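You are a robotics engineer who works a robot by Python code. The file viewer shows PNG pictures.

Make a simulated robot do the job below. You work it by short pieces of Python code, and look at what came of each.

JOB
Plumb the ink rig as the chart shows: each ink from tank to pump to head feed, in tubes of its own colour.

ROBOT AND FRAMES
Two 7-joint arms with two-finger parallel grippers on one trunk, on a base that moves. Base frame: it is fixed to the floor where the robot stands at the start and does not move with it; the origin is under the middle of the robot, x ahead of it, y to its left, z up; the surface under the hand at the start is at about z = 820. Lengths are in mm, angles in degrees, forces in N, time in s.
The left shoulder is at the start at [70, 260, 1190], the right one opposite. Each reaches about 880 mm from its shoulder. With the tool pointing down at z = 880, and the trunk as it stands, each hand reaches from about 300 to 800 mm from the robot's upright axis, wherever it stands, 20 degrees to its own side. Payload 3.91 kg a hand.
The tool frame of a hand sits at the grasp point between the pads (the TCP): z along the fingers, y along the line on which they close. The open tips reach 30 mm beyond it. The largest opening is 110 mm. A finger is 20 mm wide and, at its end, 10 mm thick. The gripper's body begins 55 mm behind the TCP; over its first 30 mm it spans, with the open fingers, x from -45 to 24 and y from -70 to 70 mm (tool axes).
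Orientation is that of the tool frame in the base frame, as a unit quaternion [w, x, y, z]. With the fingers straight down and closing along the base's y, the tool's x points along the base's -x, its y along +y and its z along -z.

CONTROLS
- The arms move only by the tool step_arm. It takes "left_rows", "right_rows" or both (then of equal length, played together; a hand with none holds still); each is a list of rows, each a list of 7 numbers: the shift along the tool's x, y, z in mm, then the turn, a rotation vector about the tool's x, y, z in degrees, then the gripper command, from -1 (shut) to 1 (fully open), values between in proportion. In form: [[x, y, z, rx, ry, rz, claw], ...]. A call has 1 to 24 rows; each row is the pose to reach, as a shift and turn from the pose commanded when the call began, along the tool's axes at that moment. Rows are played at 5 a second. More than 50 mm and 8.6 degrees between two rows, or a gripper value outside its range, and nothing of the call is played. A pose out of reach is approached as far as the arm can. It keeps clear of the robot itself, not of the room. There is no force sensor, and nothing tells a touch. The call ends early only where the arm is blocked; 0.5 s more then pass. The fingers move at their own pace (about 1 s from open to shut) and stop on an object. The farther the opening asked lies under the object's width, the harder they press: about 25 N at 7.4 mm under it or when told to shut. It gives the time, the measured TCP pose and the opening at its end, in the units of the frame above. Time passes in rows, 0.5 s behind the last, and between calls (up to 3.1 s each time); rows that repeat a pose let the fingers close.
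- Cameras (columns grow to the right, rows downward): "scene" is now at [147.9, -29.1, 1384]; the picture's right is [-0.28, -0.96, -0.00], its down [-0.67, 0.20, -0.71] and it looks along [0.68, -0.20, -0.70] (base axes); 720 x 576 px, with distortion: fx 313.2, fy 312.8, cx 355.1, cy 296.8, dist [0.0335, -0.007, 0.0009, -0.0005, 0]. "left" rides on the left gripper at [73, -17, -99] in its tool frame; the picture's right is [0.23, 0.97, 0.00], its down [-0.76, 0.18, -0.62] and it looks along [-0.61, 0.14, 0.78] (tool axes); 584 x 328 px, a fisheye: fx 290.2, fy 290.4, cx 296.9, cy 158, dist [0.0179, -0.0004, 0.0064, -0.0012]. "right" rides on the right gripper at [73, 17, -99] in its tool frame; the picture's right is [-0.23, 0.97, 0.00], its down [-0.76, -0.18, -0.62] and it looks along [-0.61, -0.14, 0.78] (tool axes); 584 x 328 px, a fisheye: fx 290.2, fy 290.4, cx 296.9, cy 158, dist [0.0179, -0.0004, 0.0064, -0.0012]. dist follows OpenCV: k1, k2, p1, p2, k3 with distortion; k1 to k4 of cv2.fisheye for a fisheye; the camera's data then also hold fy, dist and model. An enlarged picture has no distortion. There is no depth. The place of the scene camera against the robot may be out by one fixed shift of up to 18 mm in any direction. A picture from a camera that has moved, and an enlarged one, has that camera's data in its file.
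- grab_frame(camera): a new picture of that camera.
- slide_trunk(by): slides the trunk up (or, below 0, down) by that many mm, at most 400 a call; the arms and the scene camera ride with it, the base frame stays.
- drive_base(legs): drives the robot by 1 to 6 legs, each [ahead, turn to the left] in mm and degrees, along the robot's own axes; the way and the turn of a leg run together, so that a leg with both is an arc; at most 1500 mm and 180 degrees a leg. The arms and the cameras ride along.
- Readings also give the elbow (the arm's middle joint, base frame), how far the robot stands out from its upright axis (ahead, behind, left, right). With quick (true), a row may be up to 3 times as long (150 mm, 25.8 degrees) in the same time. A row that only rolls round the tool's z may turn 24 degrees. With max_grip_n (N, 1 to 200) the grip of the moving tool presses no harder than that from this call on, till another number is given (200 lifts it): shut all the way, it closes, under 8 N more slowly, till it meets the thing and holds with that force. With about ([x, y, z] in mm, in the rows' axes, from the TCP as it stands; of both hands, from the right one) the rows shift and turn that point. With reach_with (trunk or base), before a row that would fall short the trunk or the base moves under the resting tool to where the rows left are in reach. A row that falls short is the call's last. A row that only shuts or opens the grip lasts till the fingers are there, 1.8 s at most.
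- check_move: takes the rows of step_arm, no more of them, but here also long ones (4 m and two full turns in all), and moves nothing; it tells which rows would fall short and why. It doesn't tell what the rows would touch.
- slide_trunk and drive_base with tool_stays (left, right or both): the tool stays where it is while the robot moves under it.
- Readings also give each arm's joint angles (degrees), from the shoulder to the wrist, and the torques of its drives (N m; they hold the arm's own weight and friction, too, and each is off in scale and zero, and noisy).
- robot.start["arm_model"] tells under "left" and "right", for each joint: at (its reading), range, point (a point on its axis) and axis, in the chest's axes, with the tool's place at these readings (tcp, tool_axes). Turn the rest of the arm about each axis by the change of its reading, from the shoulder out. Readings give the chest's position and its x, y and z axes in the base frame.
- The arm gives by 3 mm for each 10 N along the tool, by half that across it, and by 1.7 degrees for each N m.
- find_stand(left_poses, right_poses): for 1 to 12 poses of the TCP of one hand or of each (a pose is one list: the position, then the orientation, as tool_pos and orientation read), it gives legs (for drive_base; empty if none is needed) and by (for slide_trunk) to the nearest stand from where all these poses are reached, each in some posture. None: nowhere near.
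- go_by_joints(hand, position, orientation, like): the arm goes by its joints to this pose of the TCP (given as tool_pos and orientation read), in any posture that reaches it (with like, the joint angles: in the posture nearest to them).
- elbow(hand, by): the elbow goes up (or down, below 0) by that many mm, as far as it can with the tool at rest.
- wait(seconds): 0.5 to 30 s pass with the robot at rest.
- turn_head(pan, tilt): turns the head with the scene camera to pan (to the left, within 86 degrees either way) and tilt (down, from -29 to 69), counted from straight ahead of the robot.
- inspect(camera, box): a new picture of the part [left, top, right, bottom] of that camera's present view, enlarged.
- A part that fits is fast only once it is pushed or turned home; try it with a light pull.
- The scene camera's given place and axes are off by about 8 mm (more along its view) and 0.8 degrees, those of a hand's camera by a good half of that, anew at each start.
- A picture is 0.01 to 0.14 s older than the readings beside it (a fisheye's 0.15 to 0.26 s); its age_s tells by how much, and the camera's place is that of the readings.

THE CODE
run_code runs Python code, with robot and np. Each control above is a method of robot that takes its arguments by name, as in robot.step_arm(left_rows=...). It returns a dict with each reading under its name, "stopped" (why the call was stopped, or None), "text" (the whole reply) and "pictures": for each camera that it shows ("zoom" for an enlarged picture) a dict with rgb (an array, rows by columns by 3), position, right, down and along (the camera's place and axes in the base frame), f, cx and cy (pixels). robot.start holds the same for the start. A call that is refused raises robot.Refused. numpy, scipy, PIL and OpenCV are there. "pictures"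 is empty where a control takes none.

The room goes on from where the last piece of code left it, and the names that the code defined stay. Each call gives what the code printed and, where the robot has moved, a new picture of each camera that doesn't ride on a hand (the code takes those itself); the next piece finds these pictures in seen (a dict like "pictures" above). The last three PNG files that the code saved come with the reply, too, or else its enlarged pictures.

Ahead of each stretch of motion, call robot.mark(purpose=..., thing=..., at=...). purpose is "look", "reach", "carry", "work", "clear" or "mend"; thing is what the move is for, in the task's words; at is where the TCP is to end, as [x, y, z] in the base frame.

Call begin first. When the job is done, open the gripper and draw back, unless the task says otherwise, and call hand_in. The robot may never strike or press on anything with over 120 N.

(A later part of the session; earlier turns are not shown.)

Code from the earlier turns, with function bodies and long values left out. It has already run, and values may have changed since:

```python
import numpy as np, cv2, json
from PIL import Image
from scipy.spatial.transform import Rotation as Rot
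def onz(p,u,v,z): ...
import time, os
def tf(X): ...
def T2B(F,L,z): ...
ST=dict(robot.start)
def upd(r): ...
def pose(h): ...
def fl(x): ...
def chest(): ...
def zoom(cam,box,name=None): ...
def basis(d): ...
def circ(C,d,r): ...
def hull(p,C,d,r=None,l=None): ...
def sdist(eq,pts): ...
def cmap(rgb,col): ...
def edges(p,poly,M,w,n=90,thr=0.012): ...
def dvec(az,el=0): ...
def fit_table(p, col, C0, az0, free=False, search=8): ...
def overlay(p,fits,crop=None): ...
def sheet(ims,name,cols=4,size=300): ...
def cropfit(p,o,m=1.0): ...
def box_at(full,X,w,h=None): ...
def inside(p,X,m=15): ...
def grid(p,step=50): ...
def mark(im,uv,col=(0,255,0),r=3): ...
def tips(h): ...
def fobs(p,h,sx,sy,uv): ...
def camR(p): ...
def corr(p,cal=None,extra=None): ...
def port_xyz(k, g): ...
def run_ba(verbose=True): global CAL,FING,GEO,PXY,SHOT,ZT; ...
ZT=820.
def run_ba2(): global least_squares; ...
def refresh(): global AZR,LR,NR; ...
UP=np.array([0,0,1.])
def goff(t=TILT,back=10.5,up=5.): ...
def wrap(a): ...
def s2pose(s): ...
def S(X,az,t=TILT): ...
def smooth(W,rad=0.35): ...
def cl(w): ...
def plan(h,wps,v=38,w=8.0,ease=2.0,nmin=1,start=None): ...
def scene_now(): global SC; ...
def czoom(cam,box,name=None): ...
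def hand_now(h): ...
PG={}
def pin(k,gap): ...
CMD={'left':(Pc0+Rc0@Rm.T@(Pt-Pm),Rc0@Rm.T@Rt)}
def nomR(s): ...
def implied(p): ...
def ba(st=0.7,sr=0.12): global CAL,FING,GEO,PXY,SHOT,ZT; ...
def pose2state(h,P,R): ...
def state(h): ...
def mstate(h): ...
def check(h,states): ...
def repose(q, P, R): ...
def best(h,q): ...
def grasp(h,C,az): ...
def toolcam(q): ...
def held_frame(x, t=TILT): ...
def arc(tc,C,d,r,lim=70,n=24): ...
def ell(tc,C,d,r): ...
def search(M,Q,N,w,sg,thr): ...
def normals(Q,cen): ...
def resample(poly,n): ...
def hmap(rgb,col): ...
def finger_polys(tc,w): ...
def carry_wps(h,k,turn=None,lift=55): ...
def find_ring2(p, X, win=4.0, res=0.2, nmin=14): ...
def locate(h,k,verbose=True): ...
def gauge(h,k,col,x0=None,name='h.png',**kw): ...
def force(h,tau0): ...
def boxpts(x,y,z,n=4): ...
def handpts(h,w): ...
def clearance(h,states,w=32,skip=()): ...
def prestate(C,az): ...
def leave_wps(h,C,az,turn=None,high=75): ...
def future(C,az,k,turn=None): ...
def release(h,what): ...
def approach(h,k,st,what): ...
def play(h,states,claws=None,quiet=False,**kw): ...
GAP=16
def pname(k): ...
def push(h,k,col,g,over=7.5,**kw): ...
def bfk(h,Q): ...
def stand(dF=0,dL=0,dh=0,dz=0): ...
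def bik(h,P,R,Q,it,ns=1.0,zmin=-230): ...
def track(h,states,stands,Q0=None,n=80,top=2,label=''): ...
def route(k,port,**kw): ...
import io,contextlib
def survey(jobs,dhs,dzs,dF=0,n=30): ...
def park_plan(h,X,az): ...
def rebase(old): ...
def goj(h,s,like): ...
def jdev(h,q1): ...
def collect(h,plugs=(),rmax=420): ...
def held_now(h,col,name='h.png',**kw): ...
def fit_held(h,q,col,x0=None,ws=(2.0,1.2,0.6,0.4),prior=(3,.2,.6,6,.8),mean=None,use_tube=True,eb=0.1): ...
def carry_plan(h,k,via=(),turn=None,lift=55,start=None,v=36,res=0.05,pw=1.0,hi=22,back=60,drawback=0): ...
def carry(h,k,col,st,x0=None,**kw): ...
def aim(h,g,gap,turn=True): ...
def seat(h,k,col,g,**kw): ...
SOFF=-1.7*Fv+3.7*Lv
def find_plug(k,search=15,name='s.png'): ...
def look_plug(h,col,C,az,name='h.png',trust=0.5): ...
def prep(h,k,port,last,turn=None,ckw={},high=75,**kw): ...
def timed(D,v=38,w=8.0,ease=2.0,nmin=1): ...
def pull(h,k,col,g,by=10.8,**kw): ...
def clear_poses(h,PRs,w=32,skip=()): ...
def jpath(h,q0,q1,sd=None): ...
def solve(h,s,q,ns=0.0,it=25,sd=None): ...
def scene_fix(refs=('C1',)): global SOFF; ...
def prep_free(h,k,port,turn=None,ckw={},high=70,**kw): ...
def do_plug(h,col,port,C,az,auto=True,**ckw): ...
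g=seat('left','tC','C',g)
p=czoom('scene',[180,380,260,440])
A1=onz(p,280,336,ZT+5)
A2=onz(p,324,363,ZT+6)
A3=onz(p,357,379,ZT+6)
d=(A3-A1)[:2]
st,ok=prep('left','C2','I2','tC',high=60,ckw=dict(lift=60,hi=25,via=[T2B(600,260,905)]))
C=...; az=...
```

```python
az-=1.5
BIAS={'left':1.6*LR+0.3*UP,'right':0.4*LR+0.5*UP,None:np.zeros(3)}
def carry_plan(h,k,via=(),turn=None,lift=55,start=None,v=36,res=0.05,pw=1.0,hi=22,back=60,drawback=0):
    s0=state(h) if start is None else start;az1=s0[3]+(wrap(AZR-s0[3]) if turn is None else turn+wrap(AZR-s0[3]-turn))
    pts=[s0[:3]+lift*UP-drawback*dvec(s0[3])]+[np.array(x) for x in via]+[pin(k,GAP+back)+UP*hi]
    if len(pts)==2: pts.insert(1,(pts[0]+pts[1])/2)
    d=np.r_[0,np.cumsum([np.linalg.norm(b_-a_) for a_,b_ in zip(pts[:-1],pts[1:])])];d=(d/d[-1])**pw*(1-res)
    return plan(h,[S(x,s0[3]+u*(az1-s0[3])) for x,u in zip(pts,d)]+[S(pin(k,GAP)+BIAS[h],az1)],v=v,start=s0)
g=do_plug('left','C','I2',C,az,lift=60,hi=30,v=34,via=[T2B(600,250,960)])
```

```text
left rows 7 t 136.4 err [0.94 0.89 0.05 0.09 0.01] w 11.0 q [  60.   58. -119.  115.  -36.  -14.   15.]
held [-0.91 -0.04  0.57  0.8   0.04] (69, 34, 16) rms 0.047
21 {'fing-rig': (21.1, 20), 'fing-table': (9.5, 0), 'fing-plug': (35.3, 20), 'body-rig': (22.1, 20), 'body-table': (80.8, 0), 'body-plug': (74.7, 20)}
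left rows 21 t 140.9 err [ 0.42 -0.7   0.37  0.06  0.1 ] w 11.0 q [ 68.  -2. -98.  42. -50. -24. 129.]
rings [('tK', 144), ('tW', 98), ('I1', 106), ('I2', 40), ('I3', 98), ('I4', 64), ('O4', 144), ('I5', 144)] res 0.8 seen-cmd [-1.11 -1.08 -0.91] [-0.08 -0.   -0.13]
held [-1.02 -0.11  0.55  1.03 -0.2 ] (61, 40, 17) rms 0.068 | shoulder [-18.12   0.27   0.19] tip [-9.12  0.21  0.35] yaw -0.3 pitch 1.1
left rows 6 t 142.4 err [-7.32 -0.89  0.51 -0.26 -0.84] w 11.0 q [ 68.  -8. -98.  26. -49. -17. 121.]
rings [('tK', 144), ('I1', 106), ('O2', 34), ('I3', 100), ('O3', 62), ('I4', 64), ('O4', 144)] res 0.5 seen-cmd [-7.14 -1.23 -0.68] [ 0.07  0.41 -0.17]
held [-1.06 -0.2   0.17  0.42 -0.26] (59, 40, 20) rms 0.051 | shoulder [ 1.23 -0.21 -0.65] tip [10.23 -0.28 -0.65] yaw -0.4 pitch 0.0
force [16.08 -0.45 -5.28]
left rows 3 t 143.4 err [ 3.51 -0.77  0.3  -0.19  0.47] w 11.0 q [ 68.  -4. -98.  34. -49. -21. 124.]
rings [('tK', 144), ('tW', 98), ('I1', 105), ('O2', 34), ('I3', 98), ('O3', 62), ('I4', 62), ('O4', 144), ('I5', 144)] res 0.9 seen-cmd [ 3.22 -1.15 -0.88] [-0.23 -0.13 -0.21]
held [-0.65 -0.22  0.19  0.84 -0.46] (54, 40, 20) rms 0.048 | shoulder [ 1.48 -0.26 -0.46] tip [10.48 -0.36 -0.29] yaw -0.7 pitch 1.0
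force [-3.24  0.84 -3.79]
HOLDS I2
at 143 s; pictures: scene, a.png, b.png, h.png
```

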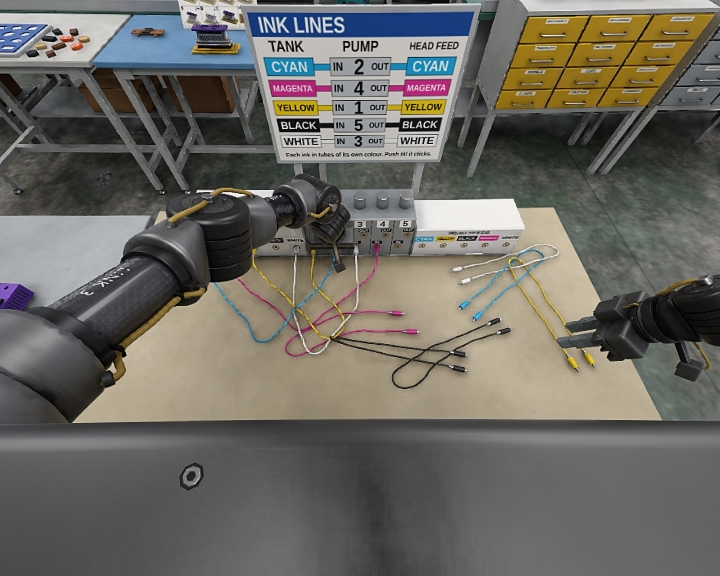

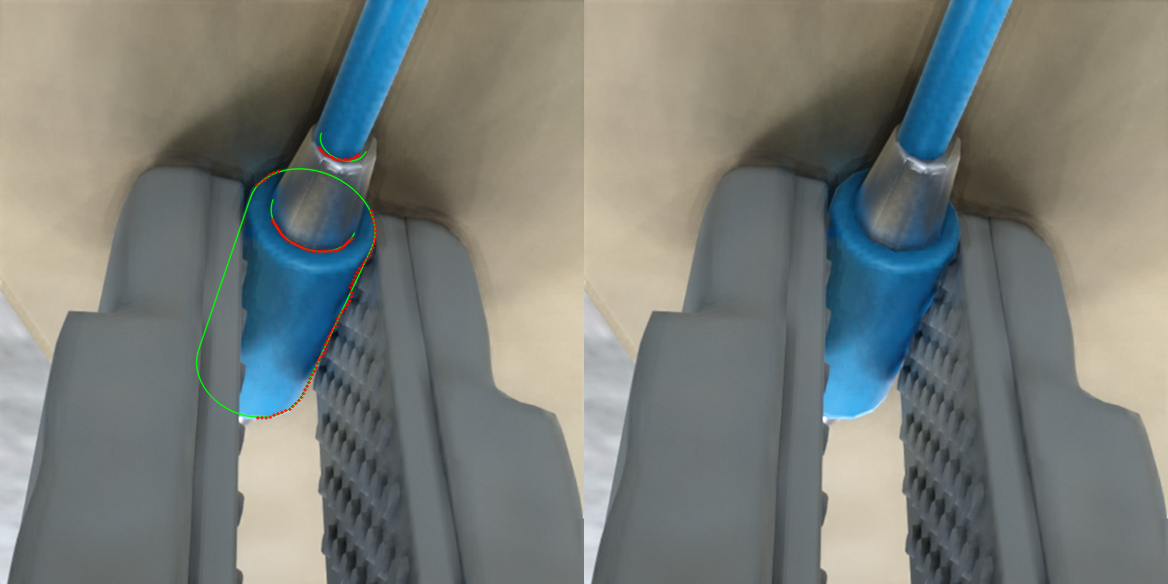

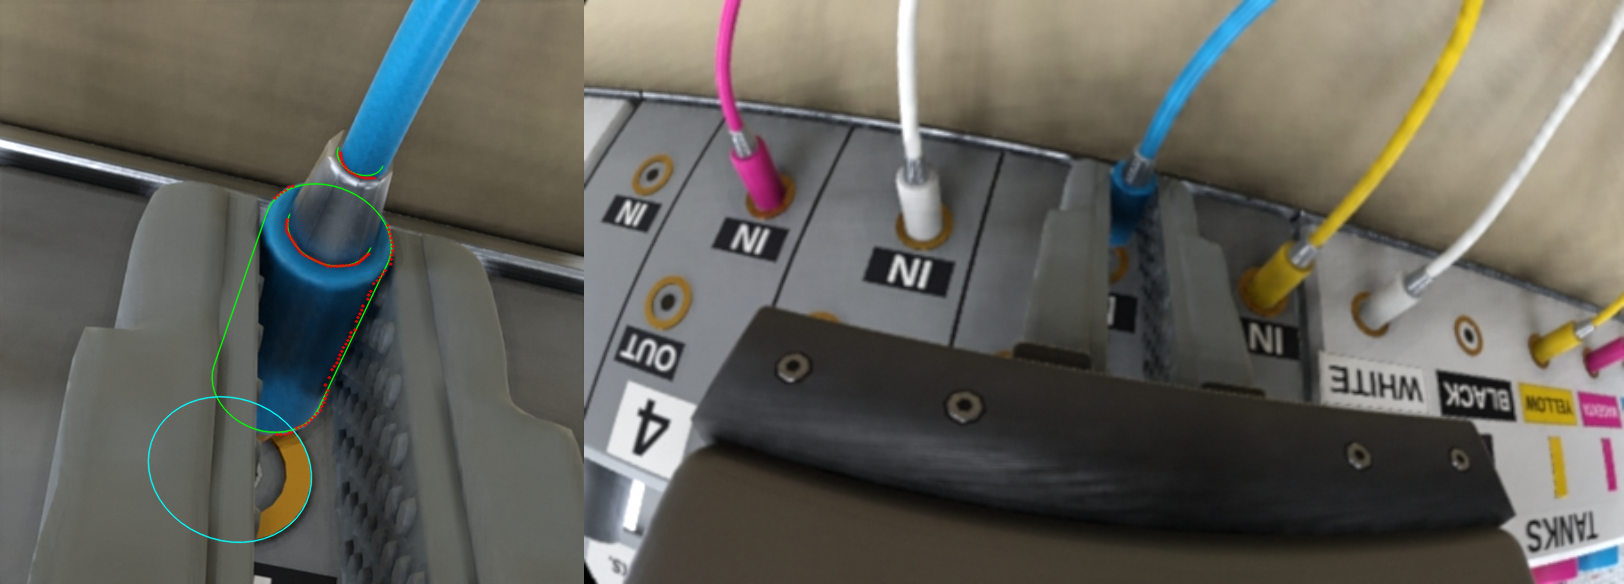

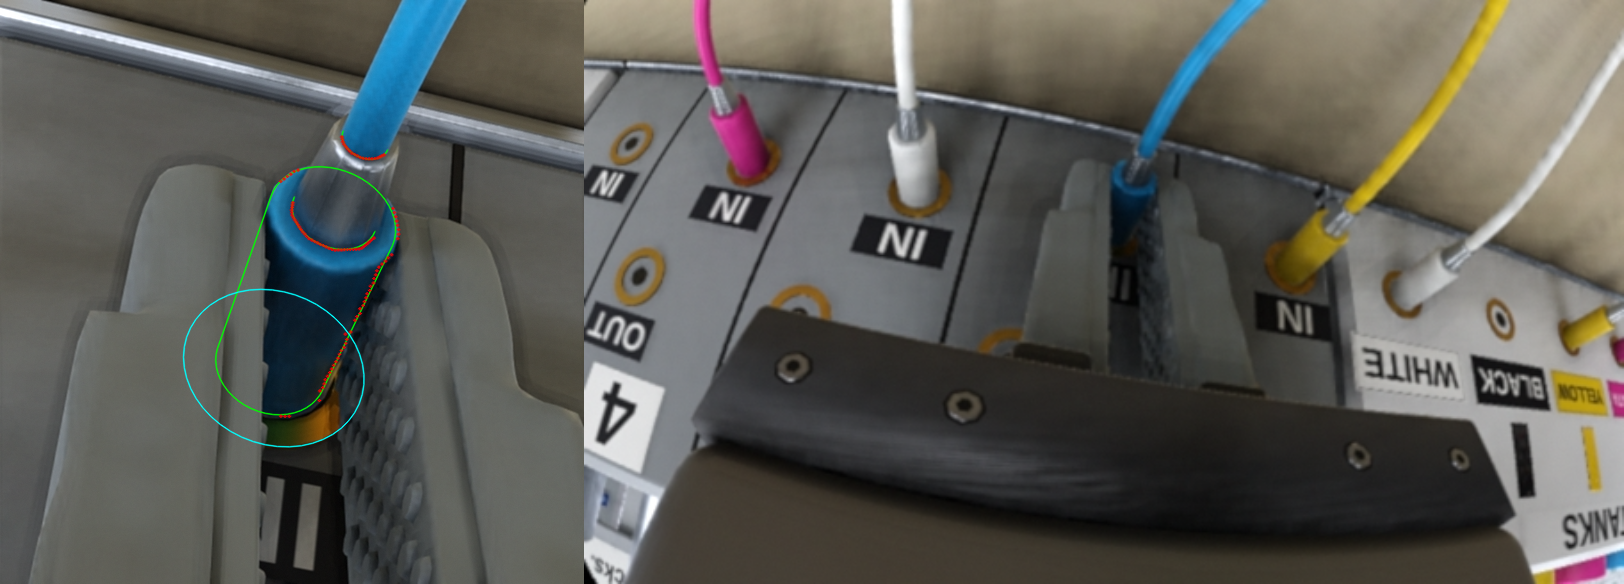

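```python
def survey(jobs,dhs,dzs,dF=0,n=30):
    for job in jobs:
        h,k,port=job[:3];rt=route(k,port,res=.15,pw=1.3,lift=45,turn=job[3] if len(job)>3 else None);rt=rt[:2]+rt[3:-1:2]+rt[-1:];print(job)
        for dz in dzs:
            line=[]
            for dh in dhs:
                with contextlib.redirect_stdout(io.StringIO()): o=track(h,rt,stand(dF=dF,dh=dh,dz=dz),n=n,top=1)[0]
                line.append('%4.0f(J%d r%-2d q3=%4.0f q7=%4.0f)'%(o[0],o[4][0],o[4][1],o[2][2],o[2][6]) if o[0]>-12 else ' '*29)
            print('  dz%-4d'%dz,' '.join(line))
t=time.time()
survey([('left','K2','tK'),('left','K1','I5'),('left','M3','O4'),('left','M4','hM'),('left','K4','hK'),('left','K3','O5'),('right','K4','hK'),('right','M4','hM')],(-15,-30,-45,-60),(0,-90))
survey([('right','C3','O2'),('right','C4','hC'),('right','W4','O3'),('right','W4','hW'),('right','Y3','O1',-193),('right','Y4','hY',-193)],(20,10,0,-10),(0,-90))
print(time.time()-t)
```

```text
('left', 'K2', 'tK')
  dz0      19(J2 r1  q3= -79 q7= 121)   27(J4 r7  q3= -79 q7= 131)   19(J4 r6  q3= -65 q7= 137)   13(J4 r5  q3= -66 q7= 150)
  dz-90    19(J2 r1  q3=-102 q7= 140)   15(J4 r6  q3=-101 q7= 144)    5(J4 r6  q3=-102 q7= 142)   -1(J4 r5  q3=-105 q7= 144)
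('left', 'K1', 'I5')
  dz0      15(J2 r10 q3= -48 q7=  82)   19(J5 r8  q3= -80 q7= 143)   10(J7 r8  q3= -66 q7= 154)    6(J2 r1  q3=   9 q7=   1)
  dz-90    16(J5 r8  q3= -95 q7= 143)    5(J6 r3  q3= -30 q7=   5)    4(J6 r3  q3= -23 q7=  12)    1(J2 r1  q3=  46 q7=  64)
('left', 'M3', 'O4')
  dz0      19(J5 r7  q3= -90 q7= 138)   10(J7 r8  q3= -81 q7= 154)    6(J2 r1  q3= -11 q7=  11)    5(J6 r2  q3=  12 q7=  11)
  dz-90    10(J7 r8  q3= -97 q7= 154)    1(J6 r2  q3= -24 q7=  24)   -4(J6 r2  q3=  19 q7=  51)  -10(J6 r2  q3=  60 q7=  49)
('left', 'M4', 'hM')
  dz0                                                                                                13(J5 r7  q3= -59 q7= 137)
  dz-90                                                                 6(J4 r8  q3= -42 q7= 102)   -4(J7 r7  q3= -70 q7= 159)
('left', 'K4', 'hK')
  dz0                                                                  26(J2 r2  q3= -29 q7=  78)   20(J2 r0  q3=  -9 q7=  52)
  dz-90                                                                12(J2 r2  q3= -24 q7=  36)    7(J2 r2  q3=   2 q7=  76)
('left', 'K3', 'O5')
  dz0                                    17(J2 r1  q3= -24 q7=  91)   16(J2 r0  q3= -11 q7=  36)   14(J6 r6  q3=  26 q7=  61)
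  dz-90    -2(J2 r1  q3= -30 q7=  86)    7(J2 r2  q3= -18 q7=  50)    1(J6 r6  q3=  -9 q7=  39)   -4(J6 r6  q3=  41 q7=  57)
('right', 'K4', 'hK')
  dz0                                                                                                                           
  dz-90     1(J6 r2  q3= -10 q7=  15)                                                                                          
('right', 'M4', 'hM')
  dz0                                                                                                                           
  dz-90    -9(J6 r2  q3=  -7 q7=  14)                                                                                          
('right', 'C3', 'O2')
  dz0      17(J5 r11 q3= -88 q7= 146)   20(J5 r9  q3= -88 q7= 132)    4(J2 r12 q3= -56 q7=  82)                              
  dz-90     5(J7 r10 q3= -98 q7= 161)   15(J5 r11 q3=-100 q7= 151)    5(J2 r12 q3=-100 q7= 133)  -11(J2 r12 q3= -26 q7=  32)
('right', 'C4', 'hC')
  dz0      33(J5 r2  q3= -85 q7= 128)   30(J5 r2  q3= -86 q7= 121)   27(J5 r2  q3= -85 q7= 110)    7(J5 r3  q3= -20 q7=  18)
  dz-90    23(J5 r2  q3= -99 q7= 143)   24(J5 r2  q3= -99 q7= 138)   24(J5 r2  q3= -98 q7= 130)   22(J2 r12 q3= -97 q7= 116)
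('right', 'W4', 'O3')
  dz0      18(J5 r9  q3= -88 q7= 146)   19(J5 r8  q3= -87 q7= 134)    4(J2 r9  q3= -21 q7=   2)                              
  dz-90     5(J7 r10 q3=-100 q7= 161)   14(J7 r10 q3=-100 q7= 152)   17(J5 r8  q3= -99 q7= 139)   -2(J2 r11 q3= -27 q7=  16)
('right', 'W4', 'hW')
  dz0      30(J3 r0  q3= -86 q7= 107)   27(J5 r2  q3= -76 q7=  95)   13(J4 r1  q3=  32 q7= -50)                              
  dz-90    27(J5 r2  q3= -97 q7= 113)   26(J5 r2  q3= -95 q7= 109)   18(J3 r1  q3= -93 q7= 102)    9(J6 r3  q3=  16 q7= -41)
('right', 'Y3', 'O1', -193)
  dz0      18(J5 r15 q3= -86 q7= 142)    9(J2 r16 q3= -81 q7= 117)                                                            
  dz-90     4(J5 r3  q3= -97 q7= 159)    8(J5 r2  q3=-100 q7= 145)                                                            
('right', 'Y4', 'hY', -193)
  dz0      19(J5 r3  q3= -80 q7= 121)   15(J5 r3  q3= -81 q7= 114)   13(J5 r3  q3= -81 q7= 103)    6(J4 r16 q3= -63 q7=  69)
  dz-90     3(J5 r3  q3= -98 q7= 136)    7(J5 r3  q3= -98 q7= 132)    9(J5 r3  q3= -97 q7= 124)    8(J5 r3  q3= -95 q7= 112)
44.46980547904968
at 143 s; pictures: none, as the robot has not moved
```

```python
st=park_plan('left',T2B(590,-10,925),AZR-55);ck=check('left',st);print(len(st),ck,clearance('left',st,skip=['I2']))
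assert ck=='every row is in reach'
release('left','cyan plug in pump 2 IN')
robot.mark(purpose='clear',thing='cyan plug in pump 2 IN',at=fl(s2pose(st[-1])[0]))
play('left',st)
robot.mark(purpose='look',thing='room to the right of the robot',at=fl(CMD['left'][0]))
r=upd(robot.turn_head(pan=-85,tilt=35));print(ST['right_elbow'],ST['stands out'])
```

```text
12 every row is in reach {'fing-rig': (11.1, 0), 'fing-table': (49.3, 0), 'fing-plug': (26.9, 0), 'body-rig': (12.1, 0), 'body-table': (120.7, 0), 'body-plug': (79.4, 0)}
left rows 12 t 147.0 err [ 2.12 -1.05  0.17  0.16 -0.02] w 31.8 q [  73.   11. -102.   97.  -54.  -29.  112.]
[-10.3, -653.5, 1345.0] [529.0, 284.0, 367.0, 705.0]
at 149 s; pictures: scene
```

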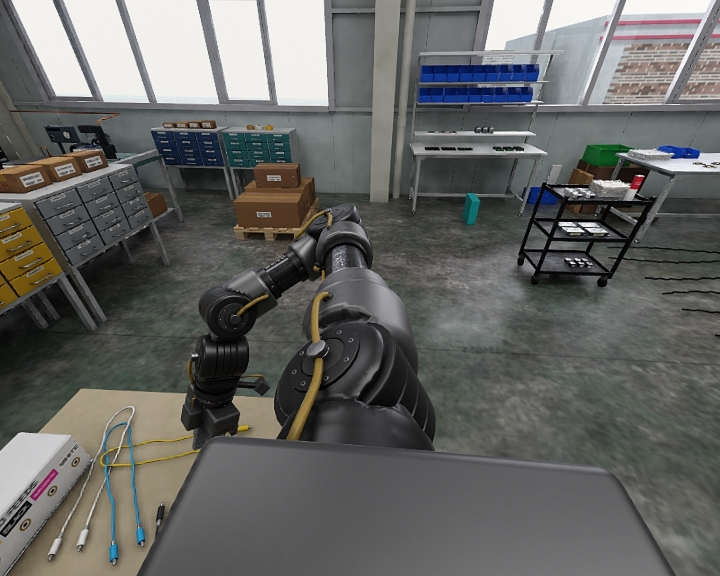

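```python
C,az=PG['K2']
robot.mark(purpose='reach',thing='black tube, first plug',at=fl(s2pose(S(C,az))[0]))
old=chest()
r=upd(robot.drive_base(legs=[[0,-22]]));print(r['stopped'],ST['robot x, y, heading'])
r=upd(robot.turn_head(pan=5,tilt=48));rebase(old);print(ST['chest position'],ST['chest axes'])
scene_fix(('W3','C4','Y3'))
K2kw=dict(lift=70,hi=45,via=[T2B(590,0,1010)])
st,ok=prep_free('left','K2','tK',ckw=K2kw,high=60)
```

```text
None [102.3, -13.7, -43.3]
left ridden vs read [-1.86  0.78 -1.33] [0.15 0.06 0.41]
right ridden vs read [-0.76 -1.29 -0.55] [0.03 0.01 0.14]
[99.7, -17.6, 1372.8] [[0.7274, -0.6862, -0.0001], [0.6862, 0.7274, 0.0003], [-0.0001, -0.0003, 1.0]]
W3 offset [-0.54 -4.59  0.  ]
C4 offset [-0.75 -4.56  0.  ]
Y3 offset [-0.95 -4.75  0.  ]
8 {'fing-rig': (242.6, 0), 'fing-table': (25.0, 7), 'fing-plug': (241.3, 0), 'body-rig': (206.4, 0), 'body-table': (96.4, 7), 'body-plug': (222.7, 0)}
every row is in reach | every row is in reach
at 153 s; pictures: scene, 671_zoom.png, 672_zoom.png, 673_zoom.png
```

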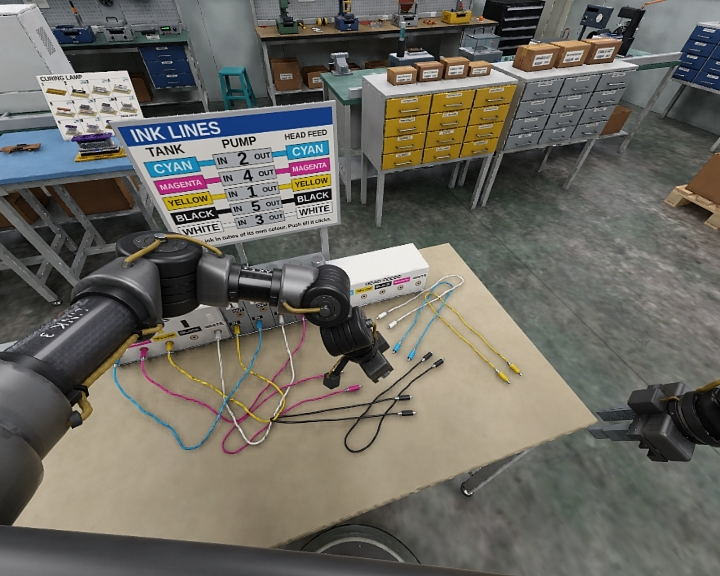

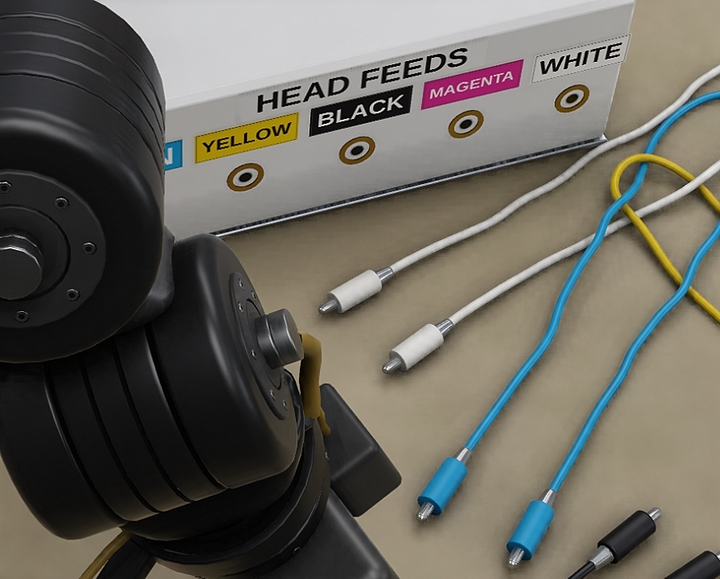

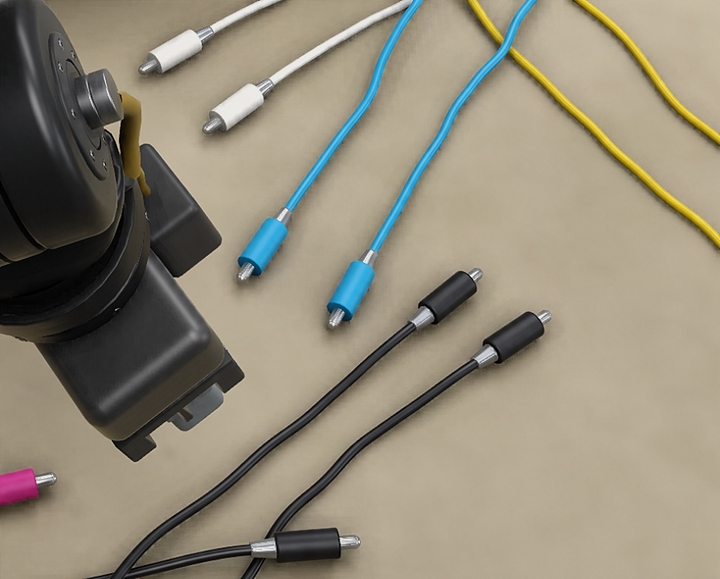

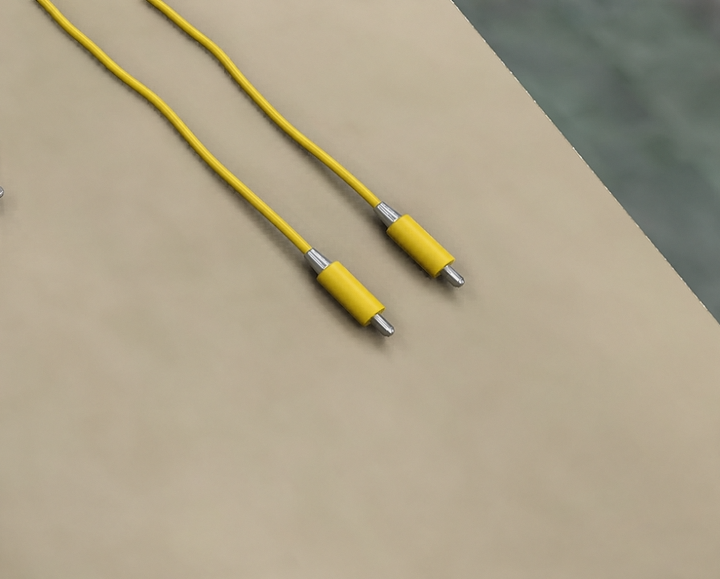

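```python
OPEN=cl(28)
C,az=approach('left','K2',st,'black tube, first plug')
```

```text
left rows 8 t 154.7 err [ 0.64  0.15  0.25 -0.13 -0.26] w 27.7 q [  66.    3. -109.   85.  -43.  -20.   80.]
hand cam: along 1.09 side -1.10 daz 0.0 rms 0.04 n 85 best-cmd [-0.26 -0.17 -0.08]
at 155 s; pictures: scene, h.png
```

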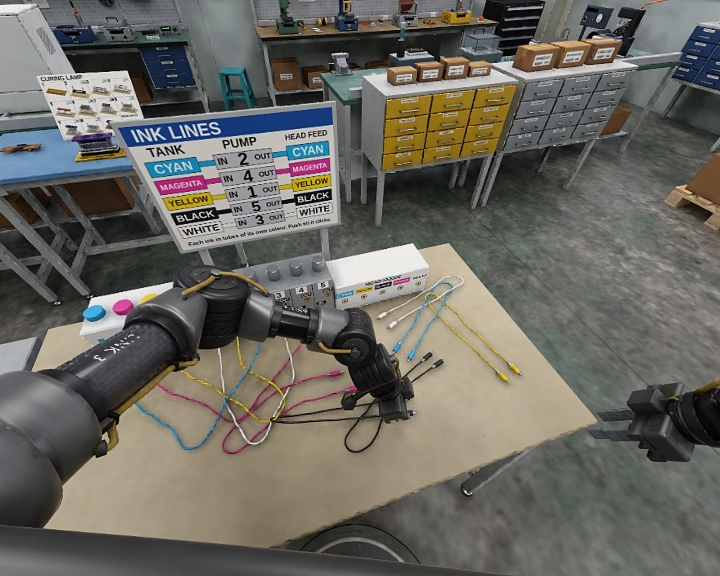

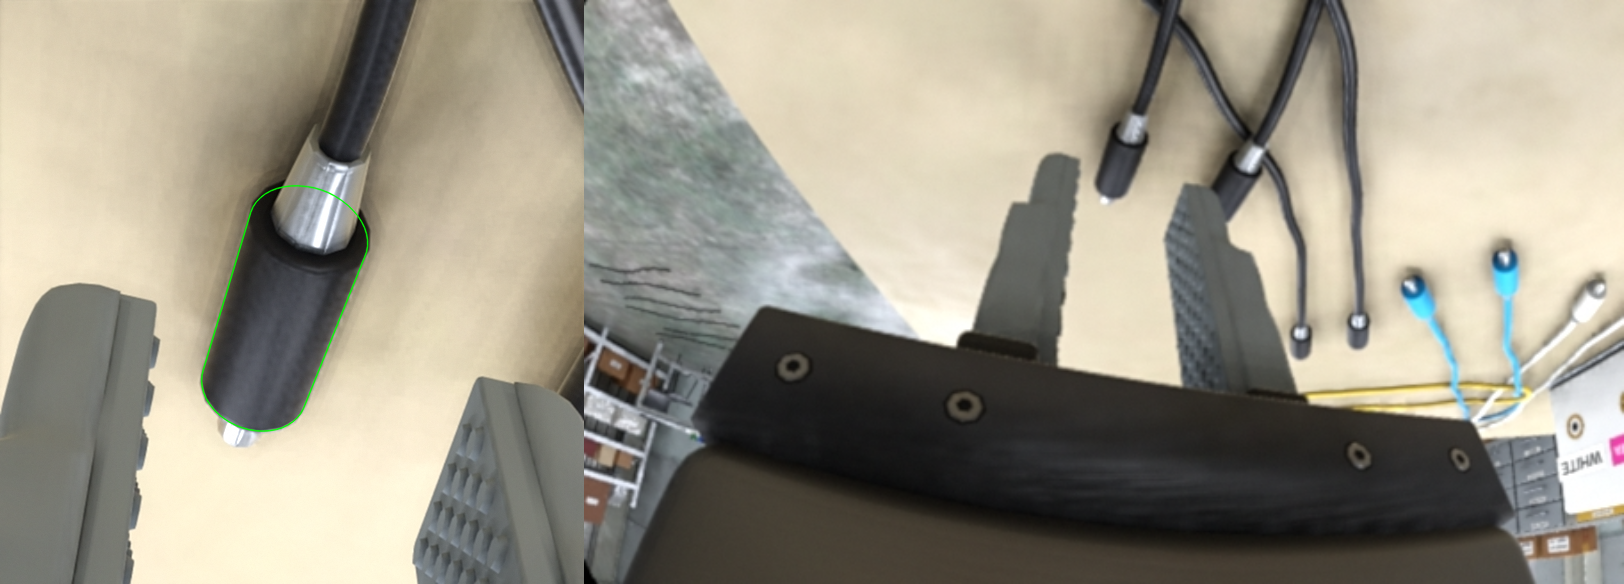

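```python
g=do_plug('left','K','tK',C,az,auto=False,v=32,**K2kw)
```

```text
left rows 7 t 156.4 err [ 1.73  1.16  0.37 -0.14 -0.26] w 11.0 q [  63.    1. -110.   80.  -41.  -19.   77.]
held [ 0.77 -0.52 -0.58  0.65  0.59] (63, 40, 19) rms 0.046
25 {'fing-rig': (21.1, 24), 'fing-table': (8.8, 0), 'fing-plug': (35.3, 24), 'body-rig': (22.1, 24), 'body-table': (80.2, 0), 'body-plug': (74.7, 24)}
left rows 25 t 162.3 err [ 1.41  0.77  0.01  0.08 -0.14] w 11.0 q [  67.   55. -104.   88.  -41.  -29.  138.]
rings [('tC', 60), ('tM', 64), ('tY', 109), ('tK', 34), ('tW', 98), ('I1', 100), ('O1', 144), ('I2', 62)] res 0.7 seen-cmd [-0.03  0.03 -0.63] [0.06 0.09 0.02]
held [-0.81 -0.07  0.3   0.22 -0.22] (56, 39, 18) rms 0.059 | shoulder [-16.88   1.53  -0.03] tip [-7.88  1.5  -0.01] yaw -0.2 pitch 0.1
at 162 s; pictures: scene, a.png, h.png
```

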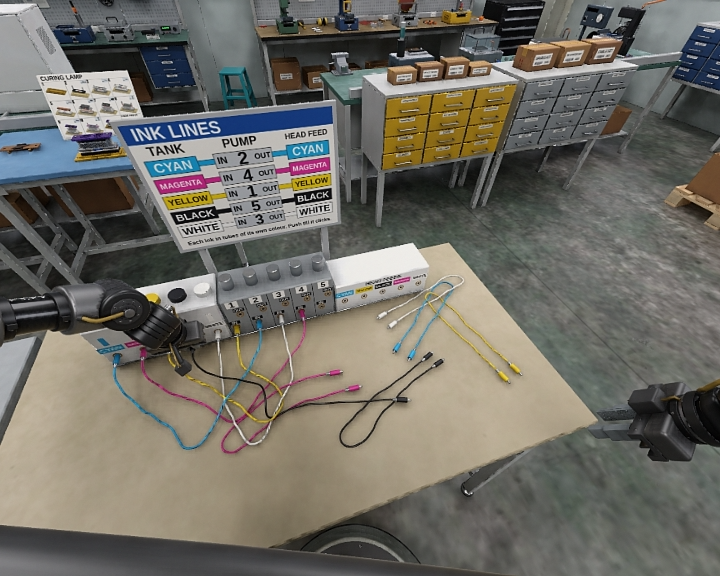

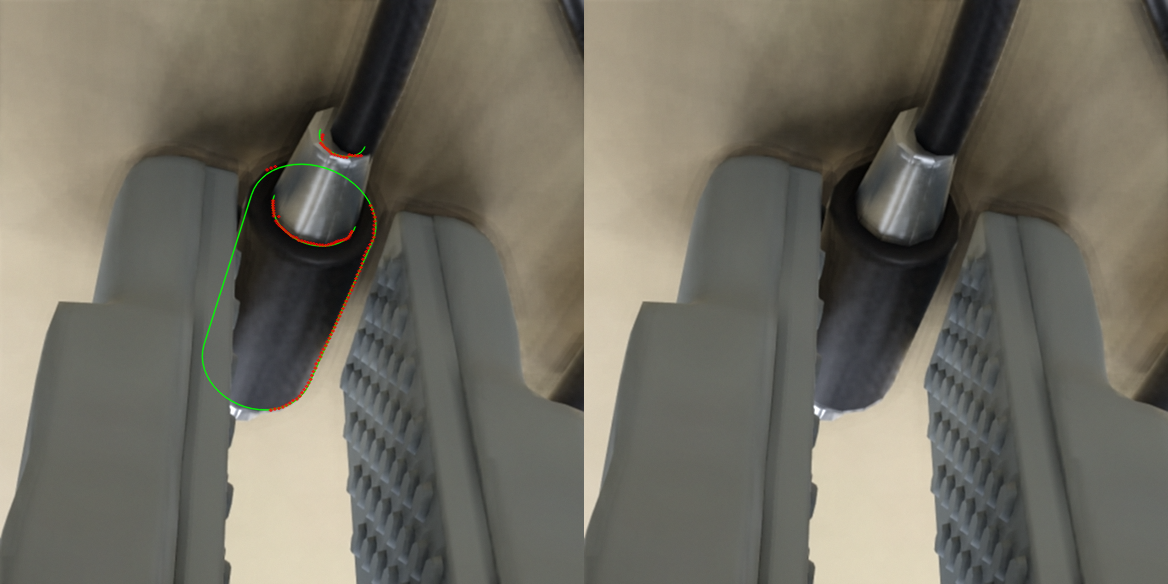

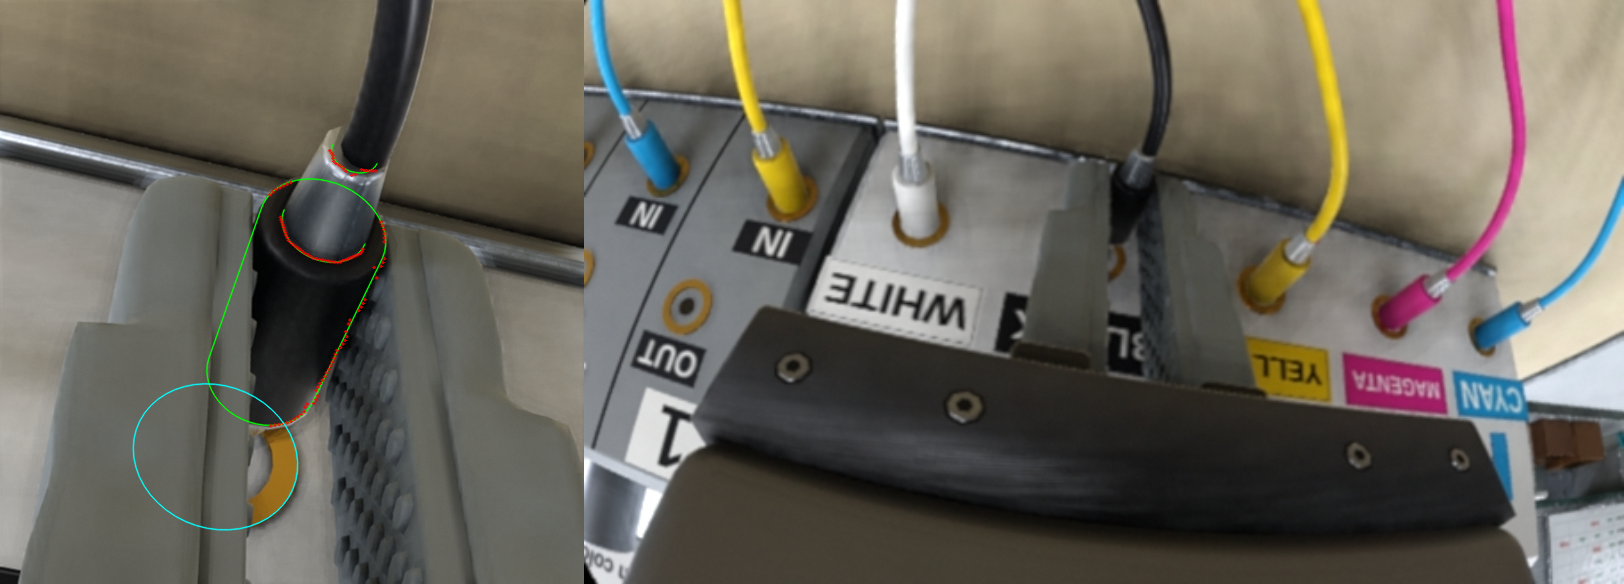

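```python
g=seat('left','tK','K',g)
find_plug('K1');czoom('scene',[320,340,460,455],'a.png')
```

```text
left rows 6 t 163.7 err [-7.01  0.99  1.69 -0.22 -1.1 ] w 11.0 q [  68.   53. -104.   82.  -42.  -26.  136.]
rings [] res None seen-cmd [-3.32  0.21  0.58] [ 0.3   0.48 -0.1 ]
held [-1.14 -0.04  0.47  0.08  0.05] (58, 38, 20) rms 0.053 | shoulder [3.67 0.28 1.14] tip [12.67  0.28  1.06] yaw -0.0 pitch -0.5
force [14.27  0.4  -2.17]
left rows 3 t 164.6 err [4.21 0.84 0.05 0.22 0.06] w 11.0 q [  67.   54. -103.   84.  -41.  -28.  137.]
rings [('tC', 60), ('tM', 58), ('tY', 109), ('tW', 98), ('I1', 99), ('O1', 144), ('I2', 62)] res 0.8 seen-cmd [ 4.3   0.04 -0.85] [0.11 0.01 0.08]
held [-1.15 -0.02  0.54  0.26 -0.03] (56, 39, 20) rms 0.064 | shoulder [0.71 0.19 0.03] tip [9.71 0.2  0.06] yaw 0.0 pitch 0.2
force [-6.07 -1.78  2.98]
HOLDS tK
K1 scene [ 495.91 -234.25  824.77] az -109.7 moved 8.7 rms 0.13 n 87
at 165 s; pictures: scene, h.png, s.png, a.png
```

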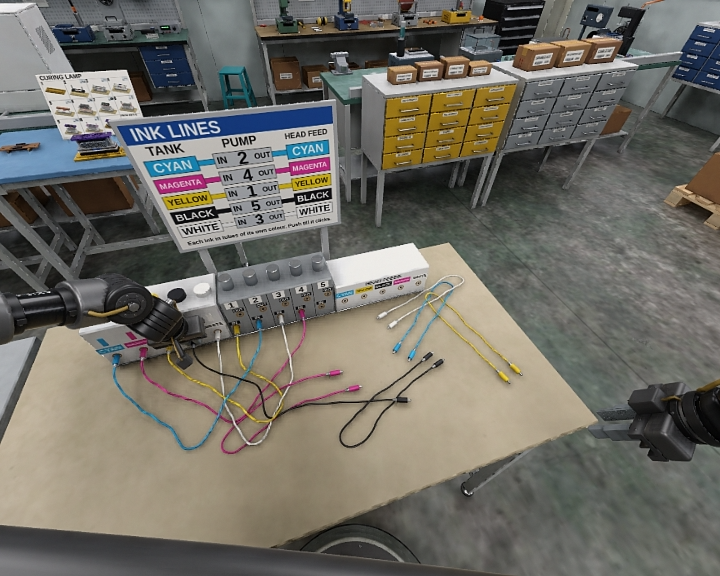

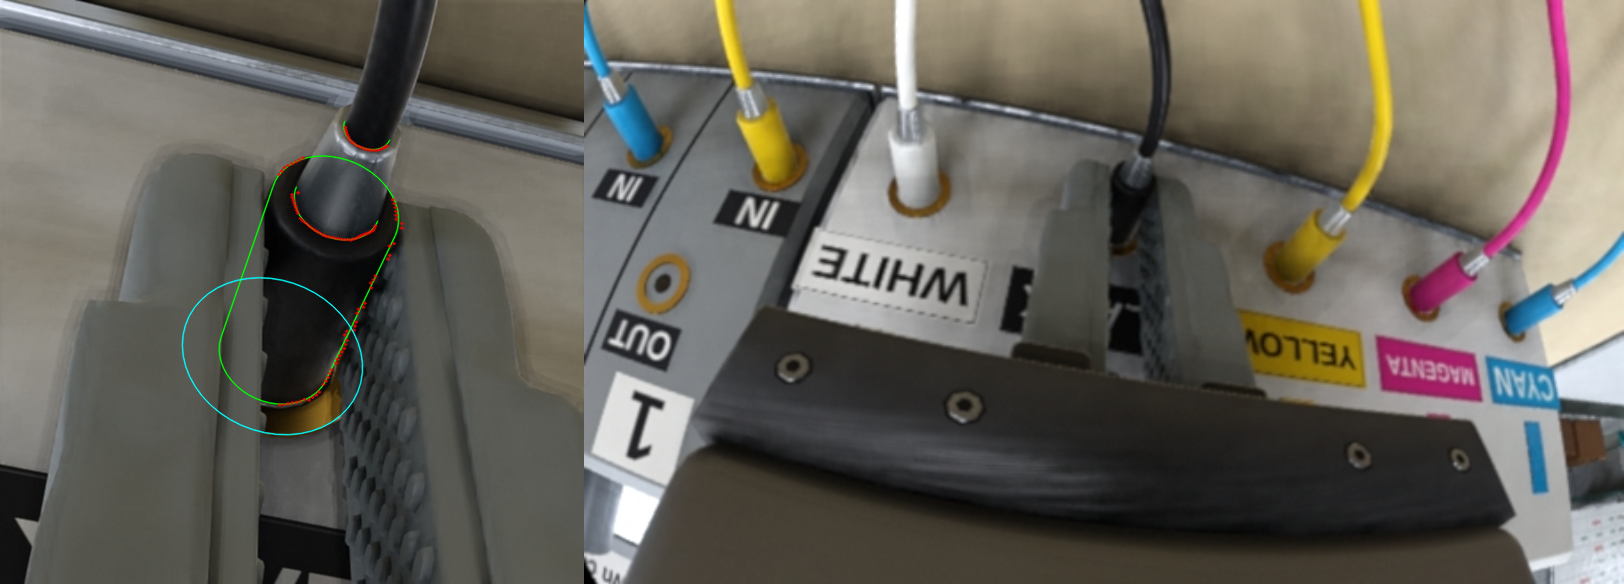

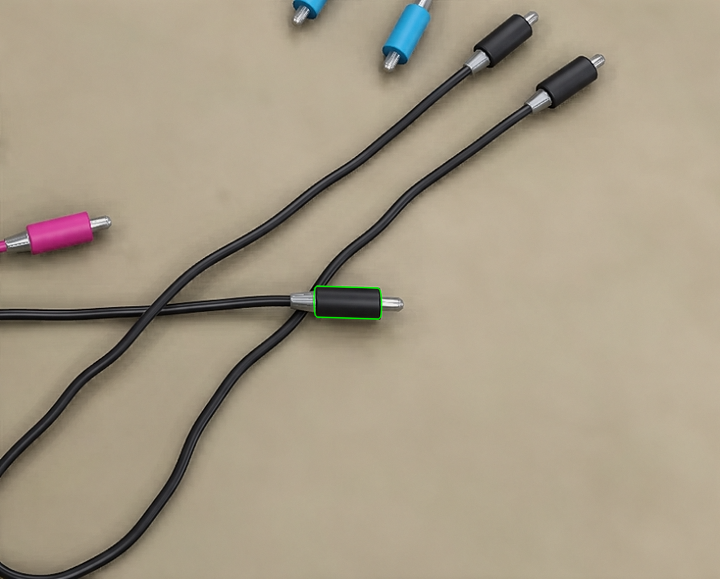

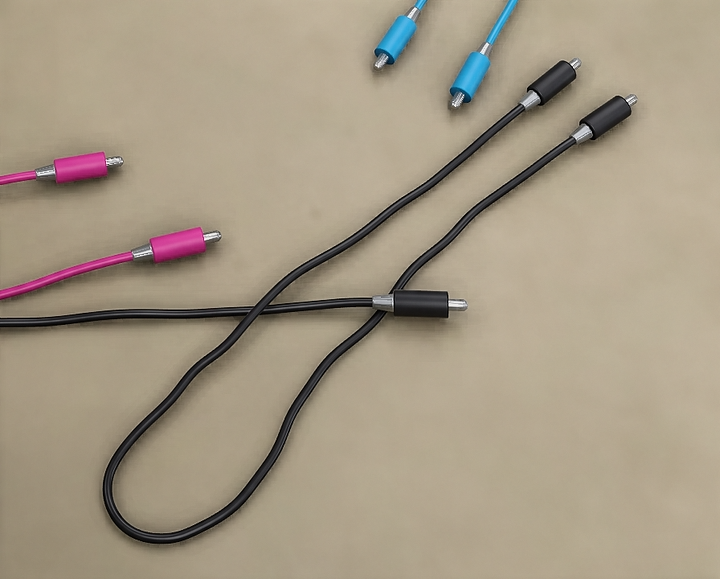

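```python
def best(h,q):
    ps=[CMD[h],pose(h),implied(q)];w=[.5,.25,.25]
    if np.linalg.norm((ps[1][0]+ps[2][0])/2-ps[0][0])>2.8: w=[.02,.49,.49]
    return sum(wi*p[0] for wi,p in zip(w,ps)),Rot.from_matrix([p[1] for p in ps]).mean(w).as_matrix()
find_plug('K3')
C,az=PG['K3'];st=plan('left',leave_wps('left',C,az,high=70),v=42);az=st[-1][3]
Pd=T2B(418,-372,ZT+6.5);azd=AZR-92
aside=lambda s0:plan('left',[S(s0[:3]+90*UP+20*LR,s0[3]),S(T2B(500,-335,ZT+150),(s0[3]+azd)/2),S(Pd+UP*70+12*LR,azd),S(Pd,azd)],v=30,start=s0)
fut=aside(S(C,az));print(len(st),len(fut),clearance('left',st,skip=['tK']),clearance('left',fut))
ck=check('left',list(st[1::2])+[st[-1],S(C,az)]+list(fut[1::2])+[fut[-1]]);print(ck,check('left',st))
```

```text
K3 scene [ 586.17 -350.63  824.77] az -68.7 moved 0.1 rms 0.06 n 83
20 15 {'fing-rig': (12.0, 0), 'fing-table': (25.0, 19), 'fing-plug': (28.2, 0), 'body-rig': (13.0, 0), 'body-table': (96.4, 19), 'body-plug': (79.7, 0)} {'fing-rig': (196.0, 1), 'fing-table': (1.5, 14), 'fing-plug': (293.6, 1), 'body-rig': (158.3, 0), 'body-table': (72.9, 14), 'body-plug': (245.6, 0)}
left hand would fall short: row 12, 19, 20 (row 12: the arm would meet the robot's body; short by 8.0 mm and 0.0 degrees; the last pose is in reach with the trunk moved by -50.0 mm; with reach_with the robot looks for a place from which the rows are in reach) every row is in reach
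at 165 s; pictures: scene, s.png
```

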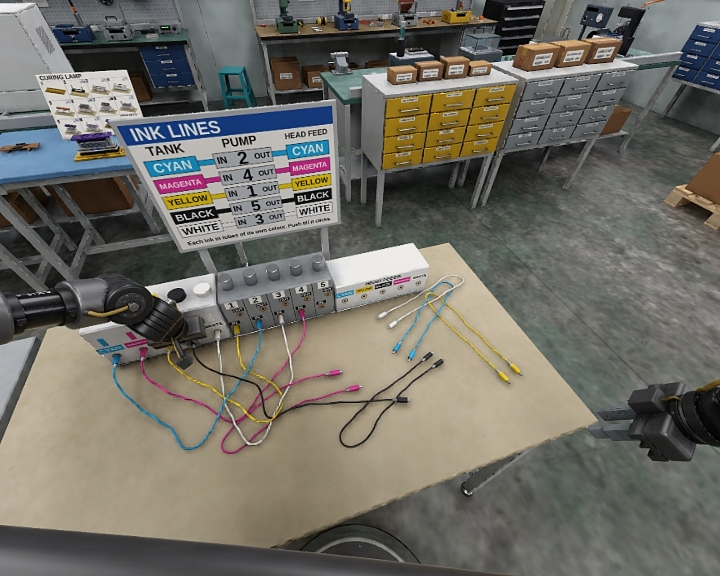

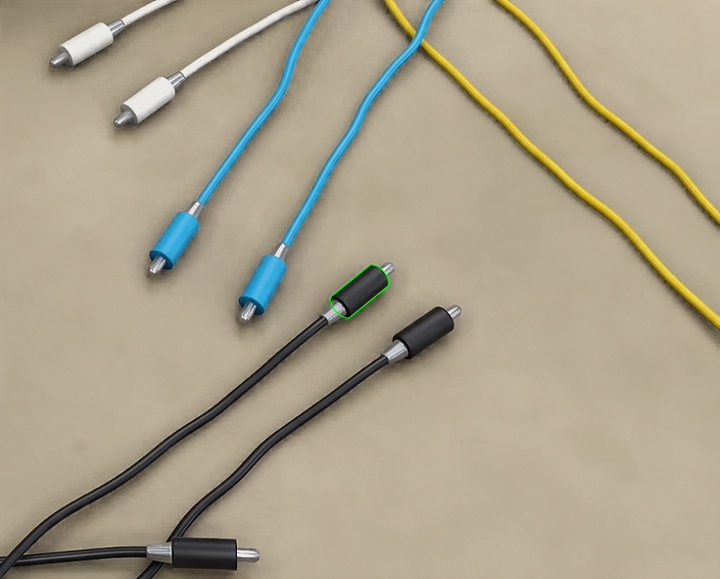

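```python
seq=list(st[2::2])+[S(C,az)]+list(fut[1::2])+[fut[-1]]
for dh,dz in ((0,0),(0,-50),(-10,0),(-10,-40),(-15,0)):
    sd=stand(dh=dh,dz=dz);q=np.array(ST['left_joint angles']);out=[]
    for s in (S(C,az),fut[-1]):
        qq,e=solve('left',s,[66,3,-109,85,-43,-20,80],ns=.3,sd=sd);out.append(np.round(qq))
    print(dh,dz,out)
    for k,port in (('K1','I5'),('M3','O4')):
        rt=route(k,port,res=.15,pw=1.3);track('left',rt,sd,Q0=solve('left',rt[0],[66,3,-109,85,-43,-20,80],ns=.3,sd=sd)[0],label='     '+k)
```

```text
0 0 [array([  60.,  -25., -104.,   18.,  -41.,   -7.,   85.]), array([  56.,  -22., -102.,   46.,  -45.,  -21.,   79.])]
     K1 left margin 22 J,row [ 5 15] start [  67.    4. -107.   79.  -44.  -13.   71.] end [ 64.   3. -80.  35. -54. -38. 130.] elbow z 378
     M3 left margin 15 J,row [ 7 15] start [  68.   26. -107.   86.  -39.  -11.   70.] end [ 69.  13. -85.  55. -65. -36. 146.] elbow z 397
0 -50 [array([ 66., -17., -98.,  39., -48., -16.,  94.]), array([  62.,  -20., -100.,   57.,  -51.,  -23.,   88.])]
     K1 left margin 17 J,row [ 7 16] start [  72.    5. -106.   86.  -48.  -13.   78.] end [ 70.   6. -86.  45. -63. -35. 143.] elbow z 363
     M3 left margin 6 J,row [ 7 15] start [  73.   28. -106.   94.  -44.  -11.   76.] end [ 76.  14. -91.  61. -71. -31. 156.] elbow z 379
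-10 0 [array([ 62.,  -3., -99.,  50., -43., -22.,  98.]), array([  59.,  -10., -102.,   62.,  -44.,  -26.,   91.])]
     K1 left margin 17 J,row [ 7 16] start [  66.   16. -107.   90.  -42.  -19.   76.] end [ 60.  21. -76.  56. -61. -44. 143.] elbow z 377
     M3 left margin 5 J,row [ 7 15] start [  66.   39. -107.   97.  -36.  -16.   73.] end [ 66.  29. -81.  70. -70. -40. 156.] elbow z 402
-10 -40 [array([ 66.,  -1., -98.,  58., -48., -24., 104.]), array([  64.,   -9., -101.,   69.,  -49.,  -27.,   97.])]
     K1 left margin 8 J,row [ 7 16] start [  71.   17. -106.   96.  -46.  -19.   82.] end [ 65.  22. -79.  62. -68. -41. 152.] elbow z 366
     M3 left margin -2 J,row [ 7 15] start [  71.   41. -106.  102.  -40.  -17.   78.] end [ 72.  30. -86.  75. -75. -36. 164.] elbow z 387
-15 0 [array([ 62.,   5., -98.,  59., -43., -25., 103.]), array([  60.,   -4., -102.,   69.,  -44.,  -29.,   95.])]
     K1 left margin 13 J,row [ 7 16] start [  66.   22. -107.   95.  -40.  -22.   79.] end [ 57.  28. -72.  64. -64. -46. 148.] elbow z 372
     M3 left margin 1 J,row [ 7 15] start [  65.   46. -107.  101.  -33.  -19.   74.] end [ 63.  36. -78.  77. -72. -42. 160.] elbow z 406
at 165 s; pictures: none, as the robot has not moved
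```

```python
st=park_plan('left',T2B(630,40,930),AZR-30);ck=check('left',st);assert ck=='every row is in reach',ck
release('left','black plug in the black tank port')
robot.mark(purpose='clear',thing='black plug in the black tank port',at=fl(s2pose(st[-1])[0]))
play('left',st)
C,az=PG['K3']
robot.mark(purpose='reach',thing='second black tube, whose strand lies over the first',at=fl(s2pose(S(C,az))[0]))
old=chest();r=upd(robot.drive_base(legs=[[0,-8.5]]));print(r['stopped'],ST['robot x, y, heading']);rebase(old)
scene_fix(('W3','C4','Y3'))
st=plan('left',[S(C+65*UP-20*dvec(az),az),prestate(C,az)],v=42);fut=aside(S(C,az))
ck=check('left',list(st[1::2])+[st[-1],S(C,az)]+list(fut[1::2])+[fut[-1]]);print(ck,check('left',st))
if ck=='every row is in reach':
    OPEN=cl(24);C,az=approach('left','K3',st,'second black tube, whose strand lies over the first')
```

```text
left rows 10 t 167.9 err [ 1.75 -1.07 -0.27  0.1  -0.19] w 28.2 q [  73.   38. -105.  118.  -63.  -44.  154.]
None [101.4, -19.4, -51.5]
left ridden vs read [-3.82 -0.6  -0.03] [-0.27  0.08  0.29]
right ridden vs read [-1.46 -0.71  0.84] [ 0.11 -0.07 -0.07]
W3 offset [-0.44 -4.95  0.  ]
C4 offset [-0.51 -4.89  0.  ]
Y3 offset [-0.64 -5.42  0.  ]
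every row is in reach every row is in reach
left rows 11 t 171.9 err [ 0.23  2.5  -1.35 -0.36 -0.25] w 24.4 q [  67.   -4. -107.   56.  -42.  -18.  107.]
hand cam: along -2.02 side -1.37 daz -0.4 rms 0.09 n 83 best-cmd [ 0.63  1.62 -2.63]
at 172 s; pictures: scene, h.png
```

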